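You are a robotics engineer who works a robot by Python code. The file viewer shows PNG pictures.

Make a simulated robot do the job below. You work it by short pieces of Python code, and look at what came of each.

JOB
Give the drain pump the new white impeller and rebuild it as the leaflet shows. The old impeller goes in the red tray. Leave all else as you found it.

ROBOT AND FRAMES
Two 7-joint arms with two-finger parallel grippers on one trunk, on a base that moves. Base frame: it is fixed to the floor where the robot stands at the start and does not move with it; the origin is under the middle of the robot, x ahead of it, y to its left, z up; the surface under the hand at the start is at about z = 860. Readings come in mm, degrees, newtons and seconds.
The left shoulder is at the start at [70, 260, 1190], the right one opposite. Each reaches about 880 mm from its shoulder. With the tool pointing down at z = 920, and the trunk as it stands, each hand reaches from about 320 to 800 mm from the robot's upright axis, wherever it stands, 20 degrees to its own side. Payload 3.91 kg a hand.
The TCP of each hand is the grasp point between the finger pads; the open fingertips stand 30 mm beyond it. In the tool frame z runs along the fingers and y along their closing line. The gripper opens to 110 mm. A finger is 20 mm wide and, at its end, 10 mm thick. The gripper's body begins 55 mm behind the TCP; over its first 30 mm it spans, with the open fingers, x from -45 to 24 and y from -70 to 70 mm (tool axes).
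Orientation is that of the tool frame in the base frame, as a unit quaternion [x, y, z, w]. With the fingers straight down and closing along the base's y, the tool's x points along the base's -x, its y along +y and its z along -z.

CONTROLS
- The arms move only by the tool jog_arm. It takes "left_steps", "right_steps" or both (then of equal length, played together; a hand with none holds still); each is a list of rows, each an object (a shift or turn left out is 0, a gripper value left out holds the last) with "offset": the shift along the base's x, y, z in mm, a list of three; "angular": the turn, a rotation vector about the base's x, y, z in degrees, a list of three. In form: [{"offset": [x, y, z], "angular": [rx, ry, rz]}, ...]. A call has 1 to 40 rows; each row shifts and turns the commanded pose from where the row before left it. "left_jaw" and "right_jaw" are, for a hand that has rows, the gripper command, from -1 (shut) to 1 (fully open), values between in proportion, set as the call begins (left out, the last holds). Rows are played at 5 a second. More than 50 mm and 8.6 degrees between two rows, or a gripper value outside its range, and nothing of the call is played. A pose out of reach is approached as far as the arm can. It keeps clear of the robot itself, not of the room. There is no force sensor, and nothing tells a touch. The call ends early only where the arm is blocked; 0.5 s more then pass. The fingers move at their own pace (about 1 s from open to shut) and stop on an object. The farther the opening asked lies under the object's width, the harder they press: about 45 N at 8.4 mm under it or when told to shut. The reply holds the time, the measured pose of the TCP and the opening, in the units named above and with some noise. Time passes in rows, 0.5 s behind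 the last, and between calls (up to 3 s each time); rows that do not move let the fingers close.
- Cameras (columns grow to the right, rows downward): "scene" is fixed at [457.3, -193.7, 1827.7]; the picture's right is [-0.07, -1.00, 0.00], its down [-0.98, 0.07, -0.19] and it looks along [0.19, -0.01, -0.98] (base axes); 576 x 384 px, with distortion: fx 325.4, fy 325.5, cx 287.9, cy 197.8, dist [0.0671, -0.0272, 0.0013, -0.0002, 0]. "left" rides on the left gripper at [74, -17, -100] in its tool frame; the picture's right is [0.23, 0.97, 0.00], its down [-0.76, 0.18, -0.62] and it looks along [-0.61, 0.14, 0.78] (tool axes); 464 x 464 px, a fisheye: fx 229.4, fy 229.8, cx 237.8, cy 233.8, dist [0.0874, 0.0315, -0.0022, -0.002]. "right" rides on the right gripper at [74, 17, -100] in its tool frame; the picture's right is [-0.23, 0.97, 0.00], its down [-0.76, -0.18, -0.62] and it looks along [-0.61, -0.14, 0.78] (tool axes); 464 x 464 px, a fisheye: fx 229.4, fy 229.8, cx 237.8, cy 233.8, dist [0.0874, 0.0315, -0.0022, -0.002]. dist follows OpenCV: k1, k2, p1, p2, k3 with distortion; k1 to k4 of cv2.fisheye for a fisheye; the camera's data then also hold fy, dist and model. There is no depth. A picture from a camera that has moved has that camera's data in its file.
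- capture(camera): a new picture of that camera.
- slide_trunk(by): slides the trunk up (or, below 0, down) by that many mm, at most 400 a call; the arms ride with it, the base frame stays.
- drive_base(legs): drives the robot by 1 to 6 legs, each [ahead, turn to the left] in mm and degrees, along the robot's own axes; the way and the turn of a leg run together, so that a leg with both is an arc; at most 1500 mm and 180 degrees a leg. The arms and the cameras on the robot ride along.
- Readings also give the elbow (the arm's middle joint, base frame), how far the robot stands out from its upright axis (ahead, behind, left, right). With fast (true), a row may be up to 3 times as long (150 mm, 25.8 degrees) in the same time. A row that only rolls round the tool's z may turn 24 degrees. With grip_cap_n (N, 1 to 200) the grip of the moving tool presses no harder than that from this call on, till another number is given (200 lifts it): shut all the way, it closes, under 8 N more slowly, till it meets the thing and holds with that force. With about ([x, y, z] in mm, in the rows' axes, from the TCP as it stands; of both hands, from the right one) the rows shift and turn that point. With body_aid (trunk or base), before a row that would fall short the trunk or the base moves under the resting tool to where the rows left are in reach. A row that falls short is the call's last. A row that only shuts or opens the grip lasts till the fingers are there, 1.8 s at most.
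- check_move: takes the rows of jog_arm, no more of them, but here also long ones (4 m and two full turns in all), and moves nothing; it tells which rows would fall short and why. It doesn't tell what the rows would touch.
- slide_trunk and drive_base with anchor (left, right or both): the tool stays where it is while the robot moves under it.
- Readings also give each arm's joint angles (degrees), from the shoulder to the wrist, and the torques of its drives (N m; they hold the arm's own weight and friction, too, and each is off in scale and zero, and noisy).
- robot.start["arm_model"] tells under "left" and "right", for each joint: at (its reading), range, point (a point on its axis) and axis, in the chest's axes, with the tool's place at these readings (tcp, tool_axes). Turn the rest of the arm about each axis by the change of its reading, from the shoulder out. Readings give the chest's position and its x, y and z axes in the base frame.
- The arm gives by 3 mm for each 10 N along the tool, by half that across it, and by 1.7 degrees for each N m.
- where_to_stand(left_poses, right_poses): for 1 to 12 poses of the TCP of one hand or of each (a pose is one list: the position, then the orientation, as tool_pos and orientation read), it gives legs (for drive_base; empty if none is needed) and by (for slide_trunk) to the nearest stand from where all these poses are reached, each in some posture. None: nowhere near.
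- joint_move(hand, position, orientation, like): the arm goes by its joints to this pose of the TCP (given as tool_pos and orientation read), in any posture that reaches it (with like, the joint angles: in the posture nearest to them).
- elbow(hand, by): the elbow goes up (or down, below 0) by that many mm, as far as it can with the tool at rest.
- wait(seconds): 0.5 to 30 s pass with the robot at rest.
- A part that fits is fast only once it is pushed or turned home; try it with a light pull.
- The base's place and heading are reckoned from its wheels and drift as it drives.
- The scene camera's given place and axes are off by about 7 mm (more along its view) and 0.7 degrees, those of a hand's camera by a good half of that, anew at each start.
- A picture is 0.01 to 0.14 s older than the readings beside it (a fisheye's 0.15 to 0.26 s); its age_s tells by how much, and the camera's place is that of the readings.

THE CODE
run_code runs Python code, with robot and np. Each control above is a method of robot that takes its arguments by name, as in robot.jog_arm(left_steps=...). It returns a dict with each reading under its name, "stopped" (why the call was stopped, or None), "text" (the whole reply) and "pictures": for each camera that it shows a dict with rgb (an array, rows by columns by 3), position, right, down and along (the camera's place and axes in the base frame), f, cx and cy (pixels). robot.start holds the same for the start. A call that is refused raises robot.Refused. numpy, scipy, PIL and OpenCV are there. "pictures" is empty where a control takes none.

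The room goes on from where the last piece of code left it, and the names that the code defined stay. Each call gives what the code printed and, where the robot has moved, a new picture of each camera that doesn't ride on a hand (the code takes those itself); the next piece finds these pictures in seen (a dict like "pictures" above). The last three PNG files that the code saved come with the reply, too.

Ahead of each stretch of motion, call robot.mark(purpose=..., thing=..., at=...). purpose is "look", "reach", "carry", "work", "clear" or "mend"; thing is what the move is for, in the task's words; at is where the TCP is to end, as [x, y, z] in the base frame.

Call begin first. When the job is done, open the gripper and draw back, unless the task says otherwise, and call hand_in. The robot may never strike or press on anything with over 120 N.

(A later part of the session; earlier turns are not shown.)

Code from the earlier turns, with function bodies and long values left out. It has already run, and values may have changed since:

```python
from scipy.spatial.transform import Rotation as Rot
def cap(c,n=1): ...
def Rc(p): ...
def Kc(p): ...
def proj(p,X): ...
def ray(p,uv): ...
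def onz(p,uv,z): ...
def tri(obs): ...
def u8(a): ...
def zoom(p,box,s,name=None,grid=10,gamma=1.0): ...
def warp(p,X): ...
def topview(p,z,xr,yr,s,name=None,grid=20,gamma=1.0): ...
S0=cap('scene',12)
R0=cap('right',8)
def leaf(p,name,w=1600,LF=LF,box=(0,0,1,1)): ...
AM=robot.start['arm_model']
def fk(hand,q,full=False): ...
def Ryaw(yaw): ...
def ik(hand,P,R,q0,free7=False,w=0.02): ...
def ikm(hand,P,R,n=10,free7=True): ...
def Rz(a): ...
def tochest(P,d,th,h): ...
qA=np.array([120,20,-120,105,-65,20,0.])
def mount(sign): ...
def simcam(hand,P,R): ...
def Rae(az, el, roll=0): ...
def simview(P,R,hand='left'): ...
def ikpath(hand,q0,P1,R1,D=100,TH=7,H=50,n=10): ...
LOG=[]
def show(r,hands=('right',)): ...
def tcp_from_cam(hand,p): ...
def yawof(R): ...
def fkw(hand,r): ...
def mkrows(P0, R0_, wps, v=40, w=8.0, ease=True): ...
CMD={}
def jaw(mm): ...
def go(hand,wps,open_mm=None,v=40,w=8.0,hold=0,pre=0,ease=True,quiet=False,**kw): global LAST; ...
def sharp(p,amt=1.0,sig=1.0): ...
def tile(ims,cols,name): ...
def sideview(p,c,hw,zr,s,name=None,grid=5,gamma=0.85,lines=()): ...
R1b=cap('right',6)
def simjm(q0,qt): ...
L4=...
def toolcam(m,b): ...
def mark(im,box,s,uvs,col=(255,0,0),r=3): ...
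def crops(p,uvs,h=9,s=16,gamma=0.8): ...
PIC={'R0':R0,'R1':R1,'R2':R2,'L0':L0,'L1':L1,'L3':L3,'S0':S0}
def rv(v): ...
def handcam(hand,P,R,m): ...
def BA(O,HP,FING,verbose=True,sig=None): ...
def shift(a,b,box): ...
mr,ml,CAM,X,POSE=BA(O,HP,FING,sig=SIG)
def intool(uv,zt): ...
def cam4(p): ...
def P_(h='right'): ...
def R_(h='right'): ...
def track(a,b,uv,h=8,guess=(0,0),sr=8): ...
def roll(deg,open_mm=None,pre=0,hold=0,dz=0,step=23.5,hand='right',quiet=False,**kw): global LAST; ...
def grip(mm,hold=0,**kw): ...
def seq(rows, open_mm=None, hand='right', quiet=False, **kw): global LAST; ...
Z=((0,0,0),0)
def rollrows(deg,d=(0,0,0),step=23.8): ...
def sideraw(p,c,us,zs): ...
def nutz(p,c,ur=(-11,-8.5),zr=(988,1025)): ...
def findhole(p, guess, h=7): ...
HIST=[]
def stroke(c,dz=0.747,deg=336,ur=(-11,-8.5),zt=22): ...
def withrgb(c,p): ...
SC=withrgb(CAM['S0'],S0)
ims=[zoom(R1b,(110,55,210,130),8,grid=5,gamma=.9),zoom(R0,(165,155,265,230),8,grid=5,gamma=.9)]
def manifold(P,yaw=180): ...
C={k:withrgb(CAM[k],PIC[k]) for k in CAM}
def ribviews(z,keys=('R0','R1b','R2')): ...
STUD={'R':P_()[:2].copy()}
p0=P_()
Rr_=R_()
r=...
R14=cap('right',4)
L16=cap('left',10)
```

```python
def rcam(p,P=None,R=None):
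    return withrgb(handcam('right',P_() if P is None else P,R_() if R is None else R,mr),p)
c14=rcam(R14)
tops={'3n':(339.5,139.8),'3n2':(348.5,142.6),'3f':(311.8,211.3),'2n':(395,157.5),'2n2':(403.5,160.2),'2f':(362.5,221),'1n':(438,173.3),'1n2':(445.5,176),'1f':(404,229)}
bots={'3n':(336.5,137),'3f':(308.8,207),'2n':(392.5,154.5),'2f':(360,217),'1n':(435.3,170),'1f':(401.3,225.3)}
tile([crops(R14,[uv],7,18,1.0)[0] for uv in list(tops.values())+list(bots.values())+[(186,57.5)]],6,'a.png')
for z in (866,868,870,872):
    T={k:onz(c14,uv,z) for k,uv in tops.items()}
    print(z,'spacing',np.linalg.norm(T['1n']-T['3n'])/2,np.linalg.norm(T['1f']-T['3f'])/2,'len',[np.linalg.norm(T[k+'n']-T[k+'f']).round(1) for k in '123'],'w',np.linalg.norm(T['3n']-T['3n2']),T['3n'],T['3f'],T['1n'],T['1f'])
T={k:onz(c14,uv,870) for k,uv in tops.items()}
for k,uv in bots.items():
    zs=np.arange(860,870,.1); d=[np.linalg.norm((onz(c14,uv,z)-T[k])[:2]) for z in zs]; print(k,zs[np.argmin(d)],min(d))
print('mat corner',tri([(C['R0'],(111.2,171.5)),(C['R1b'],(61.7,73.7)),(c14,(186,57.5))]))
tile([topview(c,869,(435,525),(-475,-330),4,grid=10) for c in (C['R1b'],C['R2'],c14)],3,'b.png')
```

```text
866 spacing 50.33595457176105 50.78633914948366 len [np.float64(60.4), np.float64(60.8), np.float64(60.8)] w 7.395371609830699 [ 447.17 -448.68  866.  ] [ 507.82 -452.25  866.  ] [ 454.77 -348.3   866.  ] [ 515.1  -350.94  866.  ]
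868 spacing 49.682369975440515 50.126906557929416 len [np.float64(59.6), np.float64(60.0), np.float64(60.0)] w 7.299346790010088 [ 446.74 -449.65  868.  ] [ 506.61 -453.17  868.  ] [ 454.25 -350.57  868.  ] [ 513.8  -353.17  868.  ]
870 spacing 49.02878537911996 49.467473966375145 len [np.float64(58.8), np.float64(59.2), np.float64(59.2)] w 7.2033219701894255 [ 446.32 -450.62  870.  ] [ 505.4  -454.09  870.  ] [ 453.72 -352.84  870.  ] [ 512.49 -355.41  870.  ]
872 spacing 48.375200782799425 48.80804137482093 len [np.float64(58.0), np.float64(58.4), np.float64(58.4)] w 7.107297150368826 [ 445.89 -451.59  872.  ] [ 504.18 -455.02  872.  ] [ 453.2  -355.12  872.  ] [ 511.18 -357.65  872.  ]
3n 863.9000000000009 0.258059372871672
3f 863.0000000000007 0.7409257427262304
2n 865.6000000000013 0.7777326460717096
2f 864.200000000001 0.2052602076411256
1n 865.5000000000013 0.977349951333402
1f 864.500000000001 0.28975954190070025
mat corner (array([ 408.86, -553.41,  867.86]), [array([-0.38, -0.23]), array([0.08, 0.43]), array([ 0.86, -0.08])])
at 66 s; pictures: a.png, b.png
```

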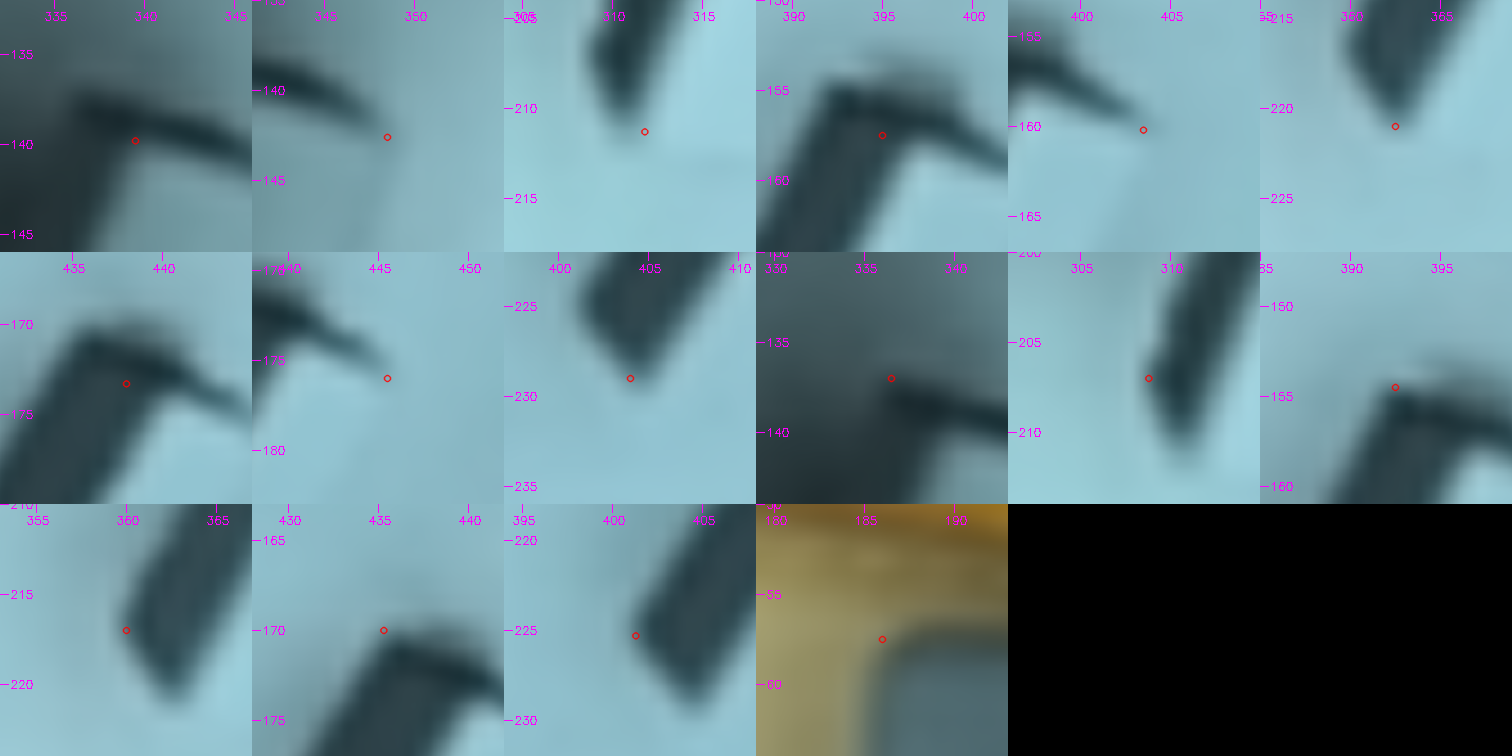

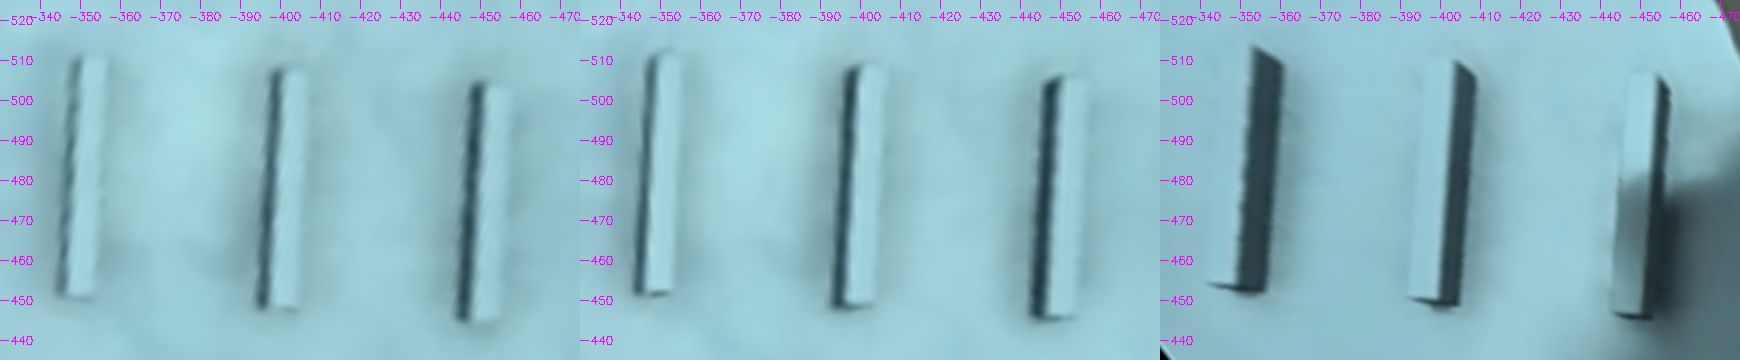

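```python
r=go('right',[(P_()+[0,0,-15],R_(),8),(P_()+[0,0,-21],R_(),3)],hold=3,ease=False)
R15=cap('right',4); c15=rcam(R15)
def ribscale(p,uvs,P=None,R=None):
    pass
for k in ('3n','2n','2f','3f'):
    Q=onz(c14,tops[k],868); g=proj(c15,Q); 
    uv=track(R14,R15,tops[k],h=5,guess=g-np.array(tops[k]),sr=4); print(k,g,uv,onz(c15,uv,868)-Q)
print(findhole(R14,(238,206)),findhole(R15,(238,206)))
_=zoom(R15,(160,100,464,290),4.5,'a.png',grid=20)
```

```text
right t 67.2 [489.8, -515.1, 905.9] yaw 19.3 z [0.0, -0.002, -1.0] open 22.0 q [-31.0, 100.3, 3.5, 113.5, -61.0, -2.7, 103.5] tq [6.04, 14.21, 3.37, -0.52, 0.88, -0.01, 0.09]
3n [352.12 149.81] (348.25, 148.24) [-0.48 -2.88  0.  ]
2n [411.14 168.99] (407.03, 167.05) [-0.64 -4.15  0.  ]
2f [372.89 236.26] (370.28, 233.95) [-2.03 -3.65  0.  ]
3f [318.97 226.99] (316.64, 224.51) [-2.   -2.54  0.  ]
[238.19 206.46] [238.07 206.43]
at 67 s; pictures: scene, a.png
```

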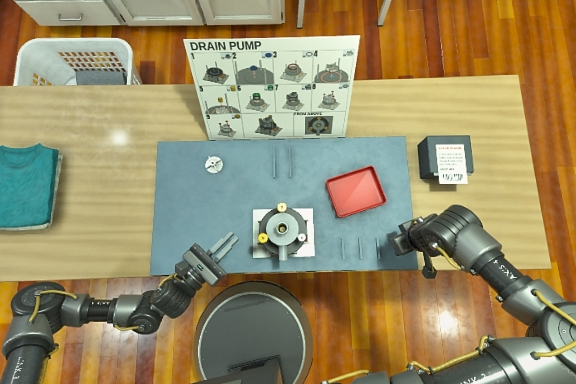

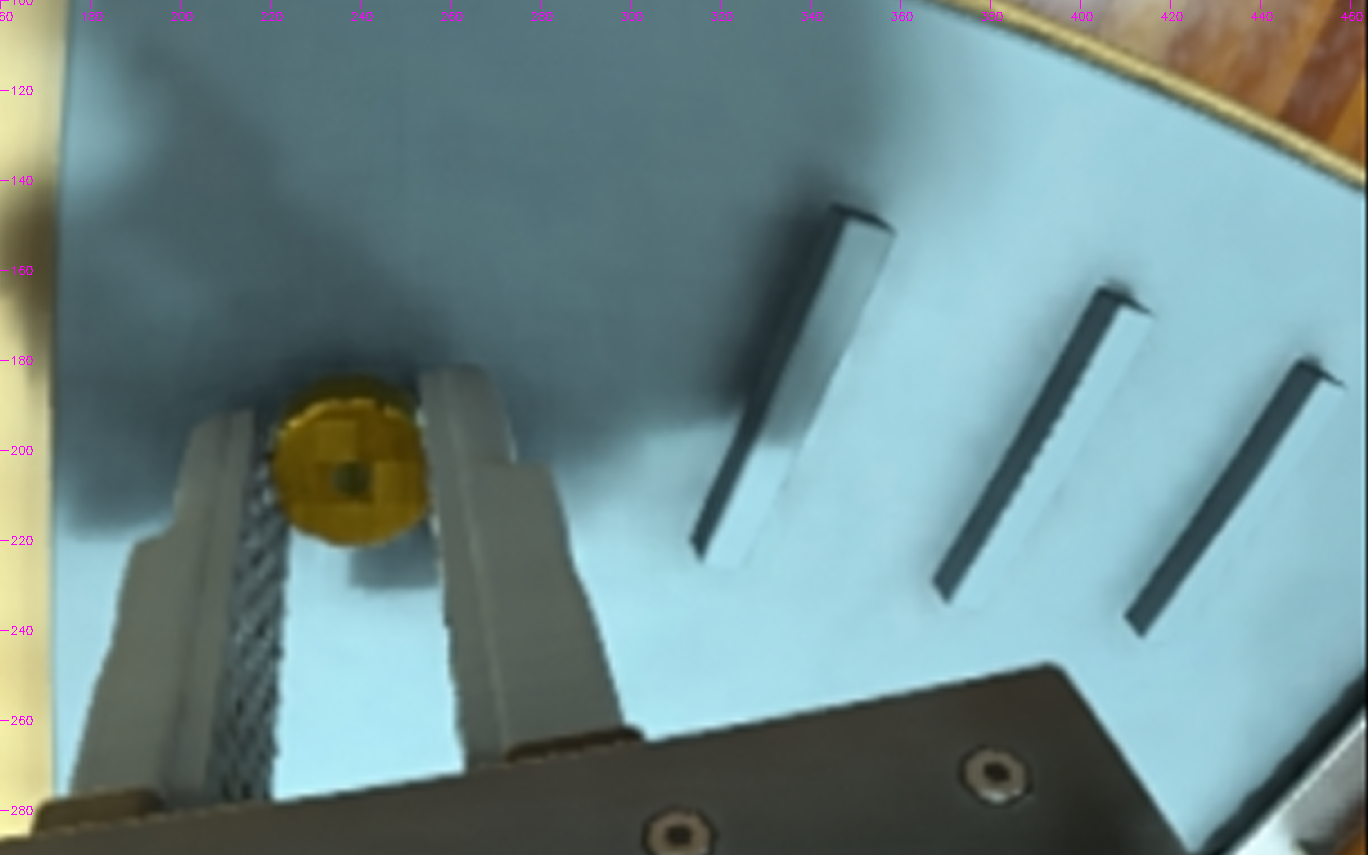

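```python
r=seq([((0,0,5),0),Z])
R16=cap('right',3)
PARK={'nR':(P_(),R_())}
robot.mark(purpose='clear',thing='right thumb nut',at=[490,-515,950])
r=seq([Z],open_mm=36)
R17=cap('right',3)
r=go('right',[(P_()+[0,0,45],R_(),16)],hold=2)
R18=cap('right',4)
tile([zoom(p,(190,130,290,240),6,grid=10) for p in (R16,R17,R18)],3,'a.png')
qn=np.array(r['right_joint angles'])
for P in [(522,-133,1075),(595,-187,1075),(505,-400,1040),(500,-450,1000),(495,-500,970),(520,-330,1070)]:
    qt,e,m=ik('right',tochest(P,100,7,50),Rz(-7)@Ryaw(40),np.r_[qA[:6],150]); tr,t=simjm(qn,qt)
    a=P_(); b=np.array(P,float); u=(b-a)/np.linalg.norm(b-a); dev=np.linalg.norm(np.cross(tr-a,u),axis=1).max()
    print(P,qt.round(),round(e),round(m),'low',tr[tr[:,2].argmin()].round(),'tilt',round(t),'dev',round(dev)); print('    ',tr[::4].round().tolist())
```

```text
right t 68.0 [489.5, -514.8, 905.3] yaw 19.2 z [0.002, 0.0, -1.0] open 22.0 q [-29.2, 99.7, 2.6, 113.7, -61.8, -2.7, 103.4] tq [7.95, 17.93, 5.1, -1.01, 0.29, 0.02, 0.03]
right t 69.0 [489.6, -515.0, 906.1] yaw 19.2 z [0.002, 0.0, -1.0] open 36.0 q [-29.5, 99.8, 2.7, 113.6, -61.7, -2.6, 103.3] tq [8.77, 17.39, 4.8, -0.78, 0.18, -0.04, 0.07]
right t 70.7 [489.7, -514.9, 950.9] yaw 19.2 z [0.002, 0.0, -1.0] open 36.0 q [-14.4, 102.3, -6.1, 116.5, -66.0, 1.7, 105.3] tq [8.39, 19.37, 4.63, -1.42, 0.09, 0.03, 0.04]
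(522, -133, 1075) [ 125.   27. -116.  132.  -63.   17.  159.] 0 12 low [ 496. -380.  909.] tilt 39 dev 101
     [[489.0, -514.0, 947.0], [489.0, -414.0, 911.0], [515.0, -270.0, 924.0], [519.0, -150.0, 977.0], [507.0, -102.0, 1025.0], [520.0, -134.0, 1075.0]]
(595, -187, 1075) [ 125.   34. -122.  119.  -66.   20.  138.] 0 18 low [ 501. -378.  899.] tilt 34 dev 122
     [[489.0, -514.0, 947.0], [487.0, -438.0, 907.0], [518.0, -315.0, 904.0], [544.0, -207.0, 944.0], [562.0, -160.0, 999.0], [593.0, -188.0, 1075.0]]
(505, -400, 1040) [ 139.   71. -136.  132.  -82.   11.  112.] 0 2 low [ 469. -446.  933.] tilt 16 dev 81
     [[489.0, -514.0, 947.0], [468.0, -487.0, 938.0], [471.0, -432.0, 933.0], [486.0, -385.0, 950.0], [500.0, -372.0, 986.0], [503.0, -401.0, 1040.0]]
(500, -450, 1000) [ 138.   80. -140.  126.  -84.    5.  100.] 0 0 low [ 465. -469.  931.] tilt 10 dev 57
     [[489.0, -514.0, 947.0], [466.0, -509.0, 941.0], [463.0, -478.0, 932.0], [475.0, -445.0, 937.0], [490.0, -433.0, 960.0], [498.0, -451.0, 1000.0]]
(495, -500, 970) [ 142.   86. -147.  117.  -84.    1.   87.] 4 0 low [ 465. -499.  927.] tilt 7 dev 36
     [[489.0, -514.0, 947.0], [466.0, -528.0, 944.0], [459.0, -515.0, 931.0], [469.0, -495.0, 927.0], [485.0, -486.0, 939.0], [496.0, -500.0, 968.0]]
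(520, -330, 1070) [ 136.   59. -130.  134.  -75.   16.  127.] 0 9 low [ 478. -420.  927.] tilt 24 dev 105
     [[489.0, -514.0, 947.0], [474.0, -461.0, 930.0], [486.0, -378.0, 931.0], [502.0, -311.0, 959.0], [513.0, -293.0, 1006.0], [518.0, -331.0, 1070.0]]
at 71 s; pictures: scene, a.png
```

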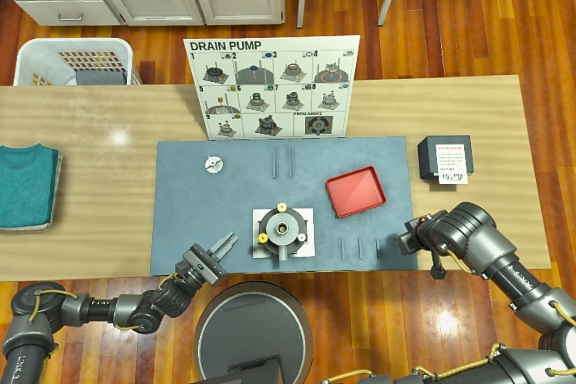

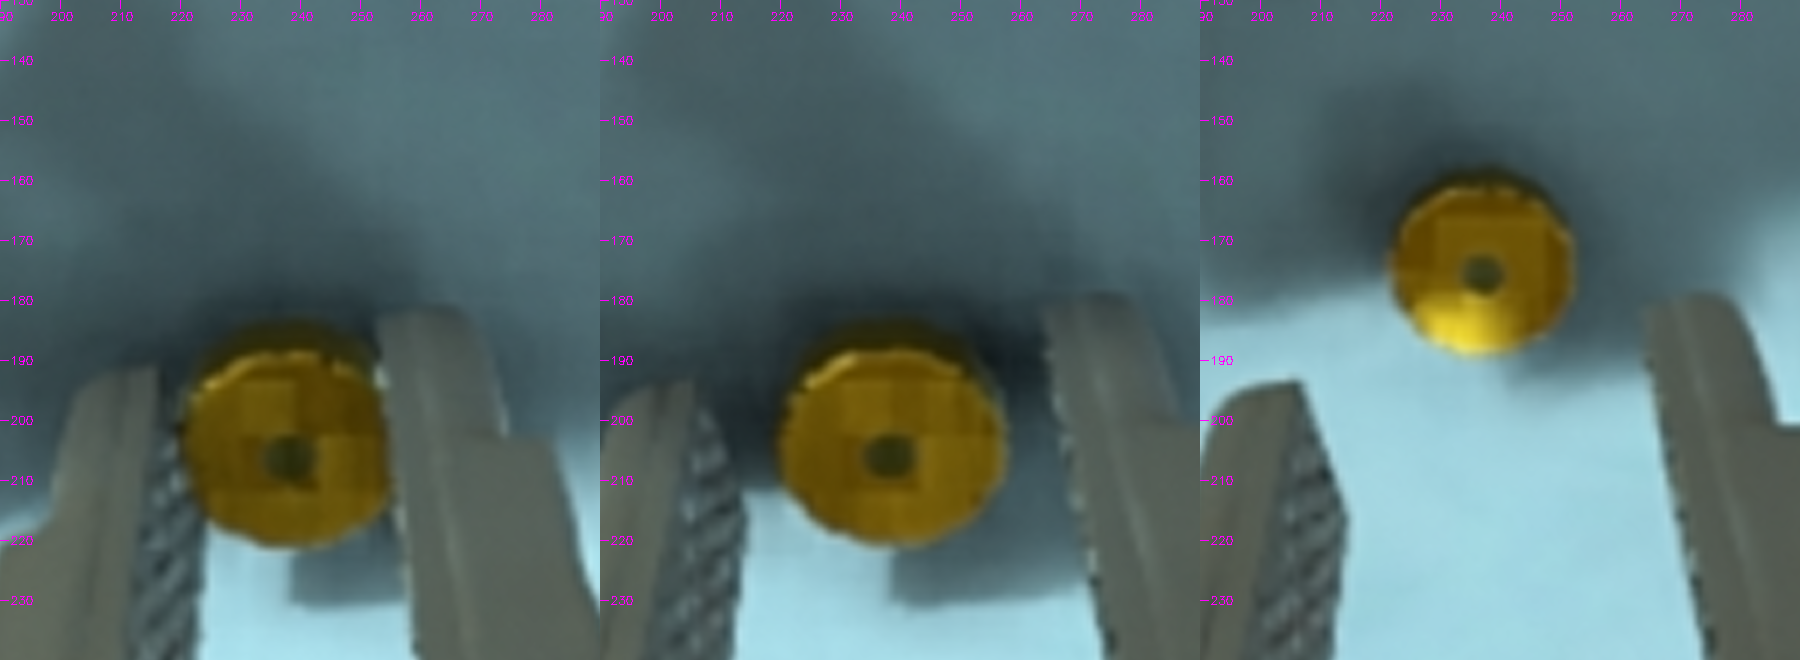

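```python
robot.mark(purpose='reach',thing='left thumb nut',at=[522,-133,1024])
r=go('right',[(np.array([493,-500,990]),R_(),25)],hold=0)
qn=np.array(r['right_joint angles']); ok=False
for P,yaw in [((520,-330,1075),25),((512,-370,1060),25),((505,-400,1040),25),((500,-430,1015),25)]:
    Pt=np.array(P,float); Rt=Ryaw(yaw)
    qt,e,m=ik('right',tochest(Pt,100,7,50),Rz(-7)@Rt,np.r_[qA[:6],130]); tr,t=simjm(qn,qt); print(P,qt.round(),round(m),tr[tr[:,2].argmin()].round(),'ymax',tr[:,1].max().round(),t)
    try:
        r=robot.joint_move(hand='right',position=Pt.tolist(),orientation=Rot.from_matrix(Rt).as_quat().tolist(),like=qt.round(1).tolist()); ok=True; break
    except robot.Refused as ex: print('  refused',ex)
if ok:
    print(r['text']); LAST=r; CMD['right']=(Pt,Rt)
```

```text
right t 71.7 [494.7, -501.0, 992.2] yaw 19.2 z [0.002, 0.0, -1.0] open 36.0 q [-11.5, 106.5, -3.8, 120.0, -68.4, 6.3, 109.9] tq [7.78, 18.06, 4.97, -1.88, 0.28, 0.07, 0.02]
(520, -330, 1075) [ 137.   59. -131.  134.  -75.   17.  142.] 9 [ 476. -403.  953.] ymax -294.0 24.21337599885458
time: 77.0
left_tool_pos: [524.0, -33.0, 944.3]
left_orientation: [0.679, -0.303, 0.611, 0.272]
left_opening: 8.3
left_joint angles: [51.1, 18.1, -113.7, 116.9, 48.5, -32.9, -146.7]
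left_joint torques: [16.4, -2.21, 6.49, 3.99, 0.71, 0.46, 0.08]
left_elbow: [404.0, 395.5, 997.4]
right_tool_pos: [520.2, -329.4, 1075.0]
right_orientation: [-0.218, 0.976, 0.0, 0.0]
right_opening: 36.0
right_joint angles: [135.8, 59.2, -127.8, 134.6, -76.9, 17.6, 141.7]
right_joint torques: [12.84, -9.46, 4.74, -2.87, 0.13, 0.06, 0.03]
right_elbow: [400.6, -535.4, 1378.5]
trunk travel left (down, up): [-751.0, 189.0]
robot x, y, heading: [100.6, 4.1, 7.0]
stands out: [444.0, 284.0, 420.0, 648.0]
chest position: [100.9, 5.4, 1238.3]
chest axes: [[0.9927, 0.1203, -0.0001], [-0.1203, 0.9927, 0.0003], [0.0002, -0.0003, 1.0]]
at 77 s; pictures: scene
```

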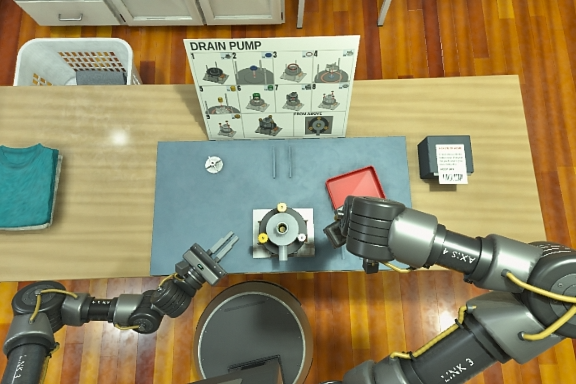

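```python
REFBOX=(292,200,372,262)
def cam4(p):
    q=dict(CAM['L4']); q['rgb']=p['rgb']
    if 'sh' not in p:
        s=shift(L4,p,REFBOX); p['sh']=s[0] if s is not None and s[1]>0.8 else np.zeros(2)
    q['cx']=q['cx']+p['sh'][0]; q['cy']=q['cy']+p['sh'][1]; return q
for z in (1024,):
    for k,P in (('L',(521.2,-133.3,z)),('F',(594.4,-187,z)),('R',(514.8,-231.3,z))):
        print(k,ik('right',tochest(P,100,7,50),Rz(-7)@Ryaw(40),np.r_[qA[:6],150])[0])
r=go('right',[((521.2,-170,1068),Ryaw(34),42),((521.2,-133.3,1055),Ryaw(36),30),((521.2,-133.3,1040),Ryaw(36),14),((521.2,-133.3,1024.3),Ryaw(36),10)],hold=3)
R19=cap('right',4); L17=cap('left',6)
uv=findhole(R19,(238,207)); print(uv,intool(uv,22),'left shift',shift(L4,L17,REFBOX),shift(L4,L17,(60,20,230,130)))
_=zoom(R19,(180,155,300,255),8,'a.png',grid=10,gamma=.75)
_=sideview(sharp(cam4(L17),.8),X['nL'],35,(975,1025),16,'b.png',grid=5,lines=(1000,991))
```

```text
L [ 117.63   26.45 -117.7   132.48  -62.98    8.73  159.08]
F [ 117.26   34.19 -121.63  118.94  -65.88   12.26  138.12]
R [ 121.     43.11 -122.57  138.    -66.87    7.43  147.  ]
right t 79.5 [520.0, -132.7, 1024.1] yaw 35.9 z [-0.001, -0.003, -1.0] open 36.0 q [118.8, 25.6, -119.2, 132.8, -61.4, 8.8, 163.7] tq [18.2, -0.45, 4.24, -1.78, 0.21, 0.01, 0.07]
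[236.15 207.87] [-0.94 -1.51 22.  ] left shift (array([-0.1 , -0.14], dtype=float32), 0.833) (array([-0.12,  0.25], dtype=float32), 0.994)
at 80 s; pictures: scene, a.png, b.png
```

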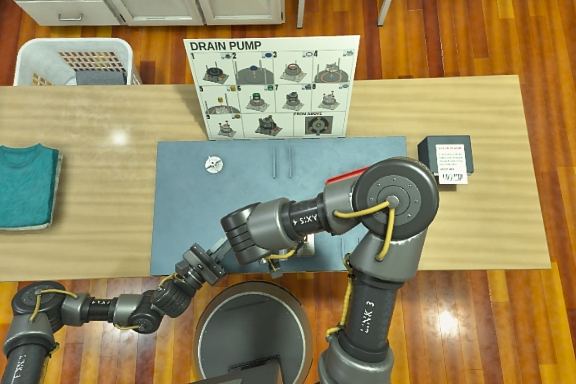

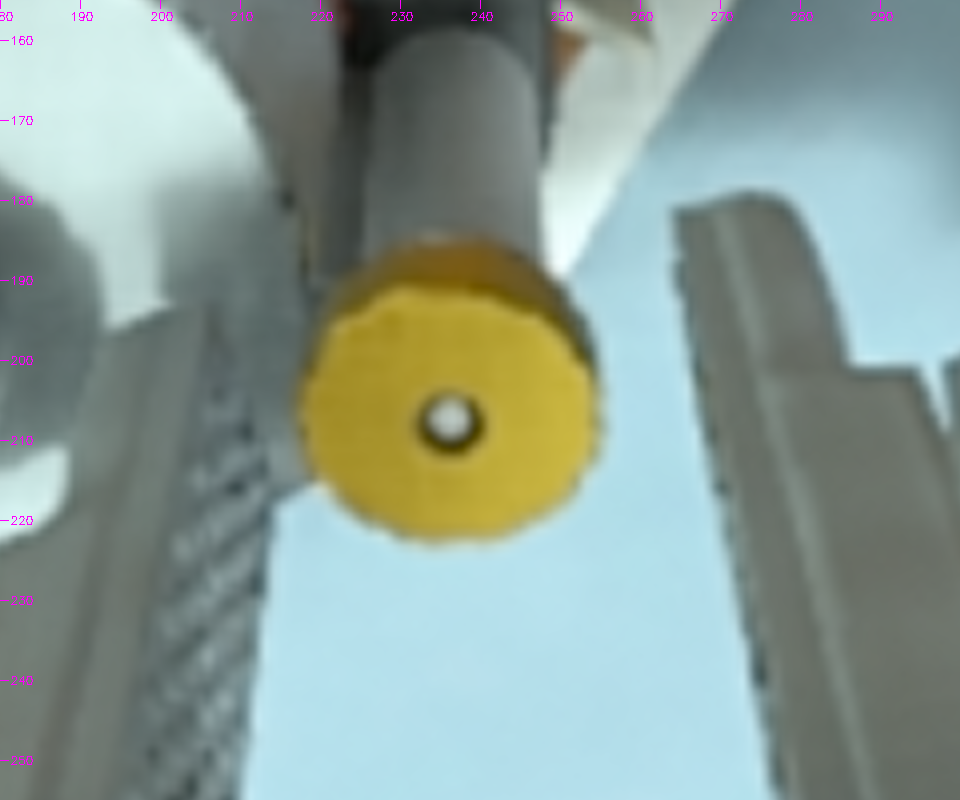

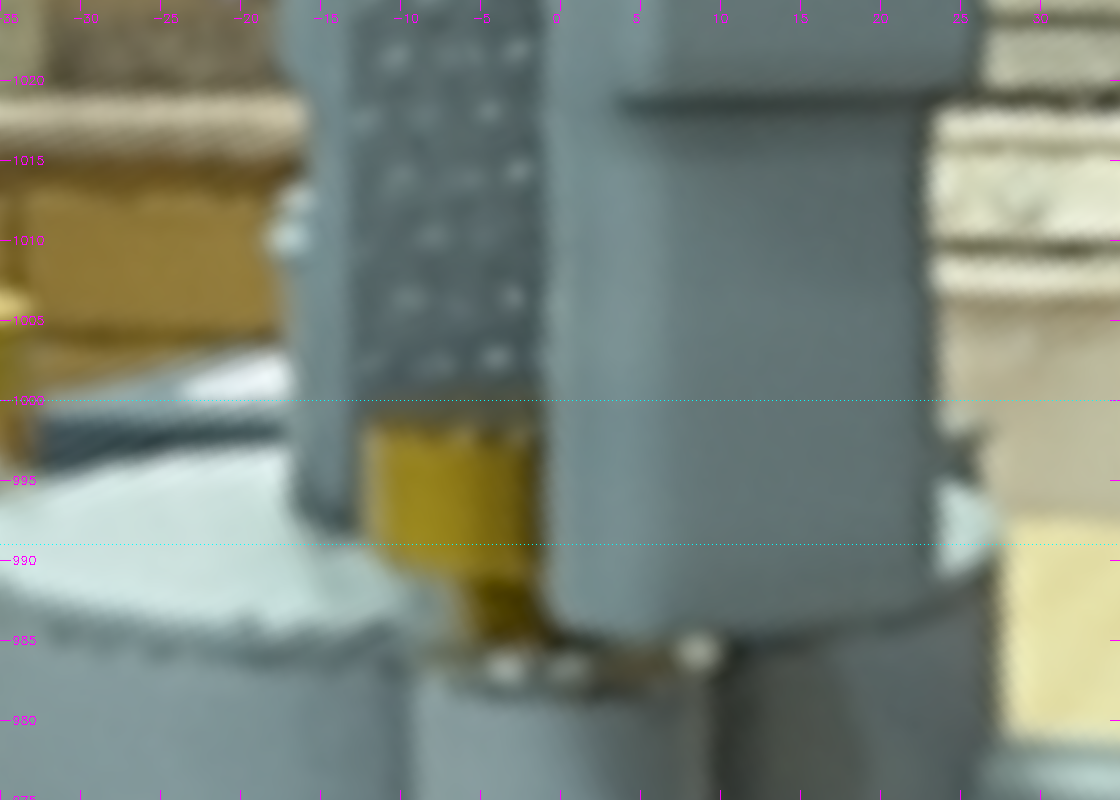

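```python
def t2w(v): return R_()@np.array([v[0],v[1],0.])
d=t2w((0.35,-1.28))+[0,0,1.0]; print(d)
r=seq([(d,-3),Z],open_mm=33)
Ra=cap('right',3); uv=findhole(Ra,(238,207)); print(uv,intool(uv,21.3))
LREF=cap('left',4); print(nutz(LREF,X['nL'],(-11,-7)))
robot.mark(purpose='work',thing='left thumb nut',at=(P_()+[0,0,3]).round().tolist())
def stroke(c,dz=0.72,deg=336,ur=(-11,-8.5),zt=21.5,corr=(0,0,0)):
    r1=seq([Z]+rollrows(deg,(0,0,dz)),open_mm=0,quiet=True); La=cap('left',1); Ra=cap('right',1)
    r2=seq([Z]+rollrows(-deg,corr)+[Z],open_mm=32,quiet=True); Lb=cap('left',3); Rb=cap('right',2)
    uv=findhole(Rb,(238,207)); HIST.append((La,Ra,Lb,Rb)); e=intool(uv,zt)[:2]
    print('cmd z %.1f'%P_()[2],'read',r1['right_tool_pos'],r1['right_opening'],r1['right_joint angles'][6],r2['right_joint angles'][6],'tq1',r1['right_joint torques'][0],'nut z',[float(v) for v in nutz(Lb,c,ur)],'hole',uv,e,'pump',Lb['sh'])
    return e
if np.abs(intool(uv,21.3)[:2]).max()<1.0:
    for i in range(4):
        e=stroke(X['nL'],ur=(-11,-7))
        if np.abs(e).max()>1.6: break
    tile([sideview(sharp(cam4(h[2]),.8),X['nL'],20,(978,1012),11,grid=5,lines=(1000,991)) for h in HIST[-4:]],4,'b.png')
    tile([zoom(h[3],(208,177,268,232),7,grid=5,gamma=.75) for h in HIST[-4:]],4,'a.png')
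```

```text
[ 0.47 -1.24  1.  ]
right t 80.3 [520.1, -133.4, 1026.2] yaw 33.0 z [-0.001, -0.004, -1.0] open 33.1 q [118.9, 25.9, -119.1, 132.7, -61.5, 9.1, 166.2] tq [17.96, -0.79, 4.08, -2.2, 0.17, -0.03, 0.09]
[238.46 206.43] [ 0.2   0.24 21.3 ]
(np.float64(990.1), np.float64(998.5), np.float32(0.34))
cmd z 1026.0 read [521.8, -133.4, 1025.8] 23.3 -170.4 166.2 tq1 17.35 nut z [990.8, 999.2, 0.3499999940395355] hole [239.29 206.55] [-0.13  0.69] pump [-0.23 -0.15]
cmd z 1026.7 read [521.8, -134.6, 1025.5] 22.1 -170.1 166.1 tq1 17.8 nut z [991.6, 999.9, 0.3400000035762787] hole [239.76 206.25] [0.02 1.02] pump [ 0.   -0.34]
cmd z 1027.5 read [522.3, -133.7, 1025.2] 23.7 -170.3 166.3 tq1 16.98 nut z [992.2, 1000.5, 0.36000001430511475] hole [240.33 207.6 ] [-1.03  1.16] pump [-0.24 -0.04]
cmd z 1028.2 read [521.6, -133.6, 1024.7] 22.0 -170.0 165.9 tq1 16.95 nut z [992.9, 1001.3, 0.36000001430511475] hole [239.4  207.81] [-1.05  0.56] pump [-0.21 -0.42]
at 113 s; pictures: scene, b.png, a.png
```

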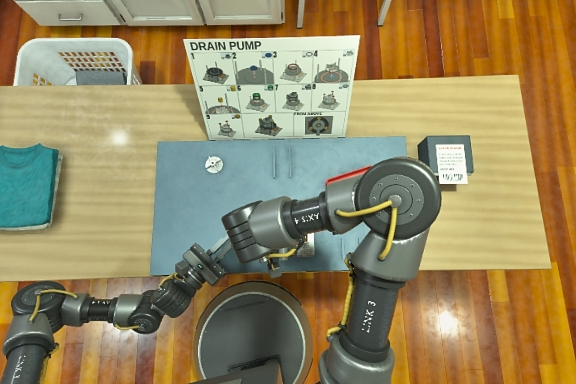

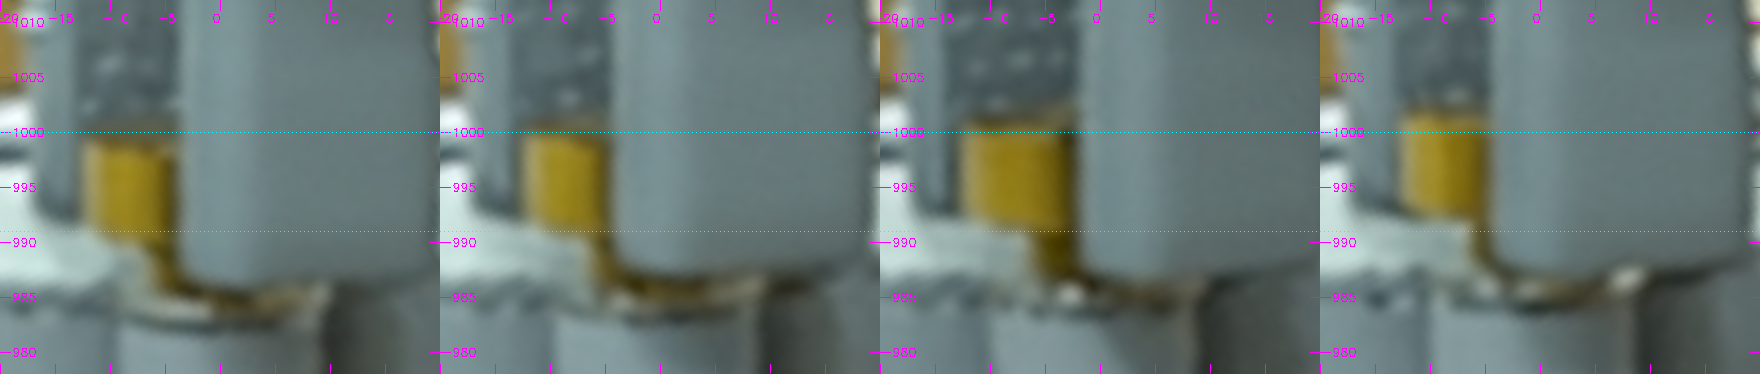

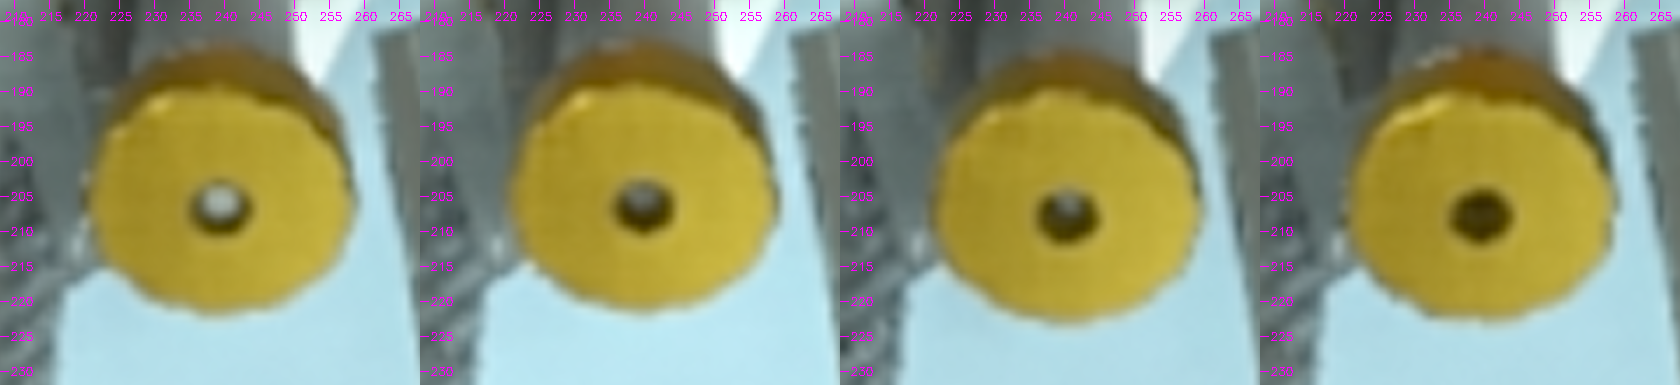

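```python
d=t2w((0,0.5))
r=seq([(d+[0,0,1.0],0)],quiet=True) if False else None
r=seq([Z]+rollrows(240,(0,0,0.7))+[((0,0,1.2),0),((0,0,1.2),0),Z,Z],open_mm=0)
R20=cap('right',3); L18=cap('left',6)
print(nutz(L18,X['nL'],(-8,-4)),nutz(L18,X['nL'],(4,8)),L18['sh'],findhole(R20,(238,207)))
_=sideview(sharp(cam4(L18),.8),X['nL'],30,(975,1015),18,'b.png',grid=5,lines=(1000,991))
```

```text
right t 117.2 [521.7, -133.8, 1027.4] yaw 273.1 z [-0.001, 0.001, -1.0] open 23.6 q [118.9, 26.3, -118.8, 132.7, -61.7, 9.2, -74.1] tq [18.19, -1.01, 3.88, -1.88, -0.27, 0.09, 0.14]
(np.float64(994.5), np.float64(1004.0), np.float32(0.42)) (np.float64(995.0), np.float64(1003.6), np.float32(0.41)) [-0.19 -0.19] [237.41 207.52]
at 117 s; pictures: scene, b.png
```

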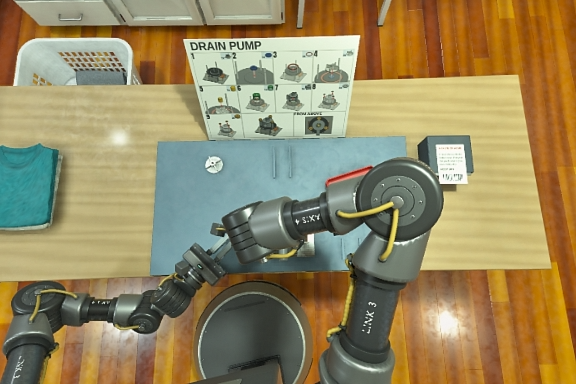

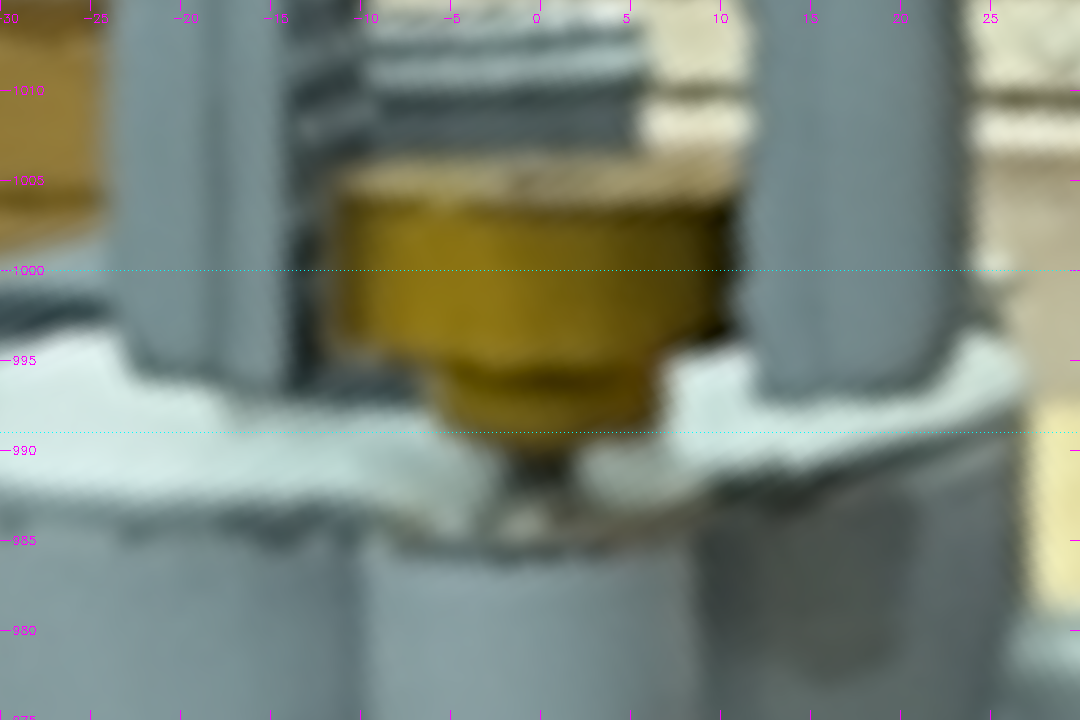

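```python
STUD['L']=P_()[:2].copy(); print(P_())
for h,c,r in LOG[-16:]:
    if h=='right': print(c[0],np.array(r['right_tool_pos'])-c[0],fkw('right',r)[0]-c[0],r['chest position'],r['right_opening'])
robot.mark(purpose='carry',thing='left thumb nut',at=[542,-462,903])
p0=P_(); Rr_=R_()
r=go('right',[(p0+[0,0,12],Rr_,6),(p0+[0,0,30],Rr_,14),(np.array([525,-190,1075]),Ryaw(245),40),(np.array([535,-330,1065]),Ryaw(195),45),(np.array([542,-445,990]),Ryaw(145),45),(np.array([542,-462,950]),Ryaw(122),40),(np.array([542,-462,922]),Ryaw(110),20)],hold=3)
R21=cap('right',4); L19=cap('left',10)
print(np.array(r['right_tool_pos'])-P_(),fkw('right',r)[0]-P_(),tcp_from_cam('right',R21)[0]-P_())
_=zoom(R21,(0,0,464,290),3,'a.png',grid=20)
_=sideview(sharp(cam4(L19),.8),X['inl'],75,(905,1020),9,'b.png',grid=10)
```

```text
[ 521.67 -134.54 1031.28]
[ 490. -515.  899.] [-0.2 -0.1  6.9] [ 0.06 -0.13  6.22] [99.7, 6.1, 1242.0] 22.0
[ 490. -515.  904.] [-0.5  0.2  1.3] [-0.38 -0.52  1.34] [100.1, 5.2, 1241.1] 22.0
[ 490. -515.  904.] [-0.4  0.   2.1] [-0.63 -1.06  0.79] [100.4, 5.0, 1241.2] 36.0
[ 490. -515.  949.] [-0.3  0.1  1.9] [-0.19  2.62  1.32] [99.9, 7.4, 1243.0] 36.0
[ 493. -500.  990.] [ 1.7 -1.   2.2] [0.69 1.46 1.75] [100.1, 6.9, 1243.0] 36.0
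[ 521.2 -133.3 1024.3] [-1.2  0.6 -0.2] [-0.72  0.59  0.83] [101.3, 6.2, 1240.5] 36.0
[ 521.67 -134.54 1025.3 ] [-1.57  1.14  0.9 ] [-0.55  1.06  1.05] [101.3, 6.4, 1240.5] 33.1
[ 521.67 -134.54 1026.02] [ 0.13  1.14 -0.22] [-0.16  0.82  0.99] [100.4, 6.5, 1242.0] 23.3
[ 521.67 -134.54 1026.02] [-0.17 -0.16 -0.62] [-0.09  1.56 -0.72] [100.2, 7.0, 1240.2] 32.6
[ 521.67 -134.54 1026.74] [ 0.13 -0.06 -1.24] [ 0.07  1.32 -3.39] [101.1, 7.1, 1238.6] 22.1
[ 521.67 -134.54 1026.74] [ 0.83 -1.46 -0.64] [ 0.39 -0.55 -0.15] [100.5, 5.7, 1242.0] 32.1
[ 521.67 -134.54 1027.46] [ 0.63  0.84 -2.26] [-0.61  1.46 -1.34] [100.0, 7.2, 1241.0] 23.7
[ 521.67 -134.54 1027.46] [ 0.33 -0.26 -2.66] [ 0.51  1.39 -2.47] [101.3, 7.0, 1240.2] 31.7
[ 521.67 -134.54 1028.18] [-0.07  0.94 -3.48] [ 0.62  1.25 -2.4 ] [101.7, 6.8, 1239.9] 22.0
[ 521.67 -134.54 1028.18] [ 1.43 -0.36 -2.98] [ 0.46  0.66 -2.08] [101.1, 6.7, 1242.2] 31.9
[ 521.67 -134.54 1031.28] [ 0.03  0.74 -3.88] [-0.71  0.48 -2.49] [100.6, 6.5, 1241.7] 23.6
right t 122.9 [542.1, -460.9, 918.9] yaw 110.2 z [0.003, -0.002, -1.0] open 23.6 q [110.1, 75.6, -128.4, 112.1, -70.7, -2.6, 21.2] tq [12.32, -6.48, 5.38, -0.56, 0.09, -0.01, 0.03]
[ 0.1  1.1 -3.1] [ 0.36  1.09 -3.82] [-0.26 -0.22 -2.94]
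at 123 s; pictures: scene, a.png, b.png
```

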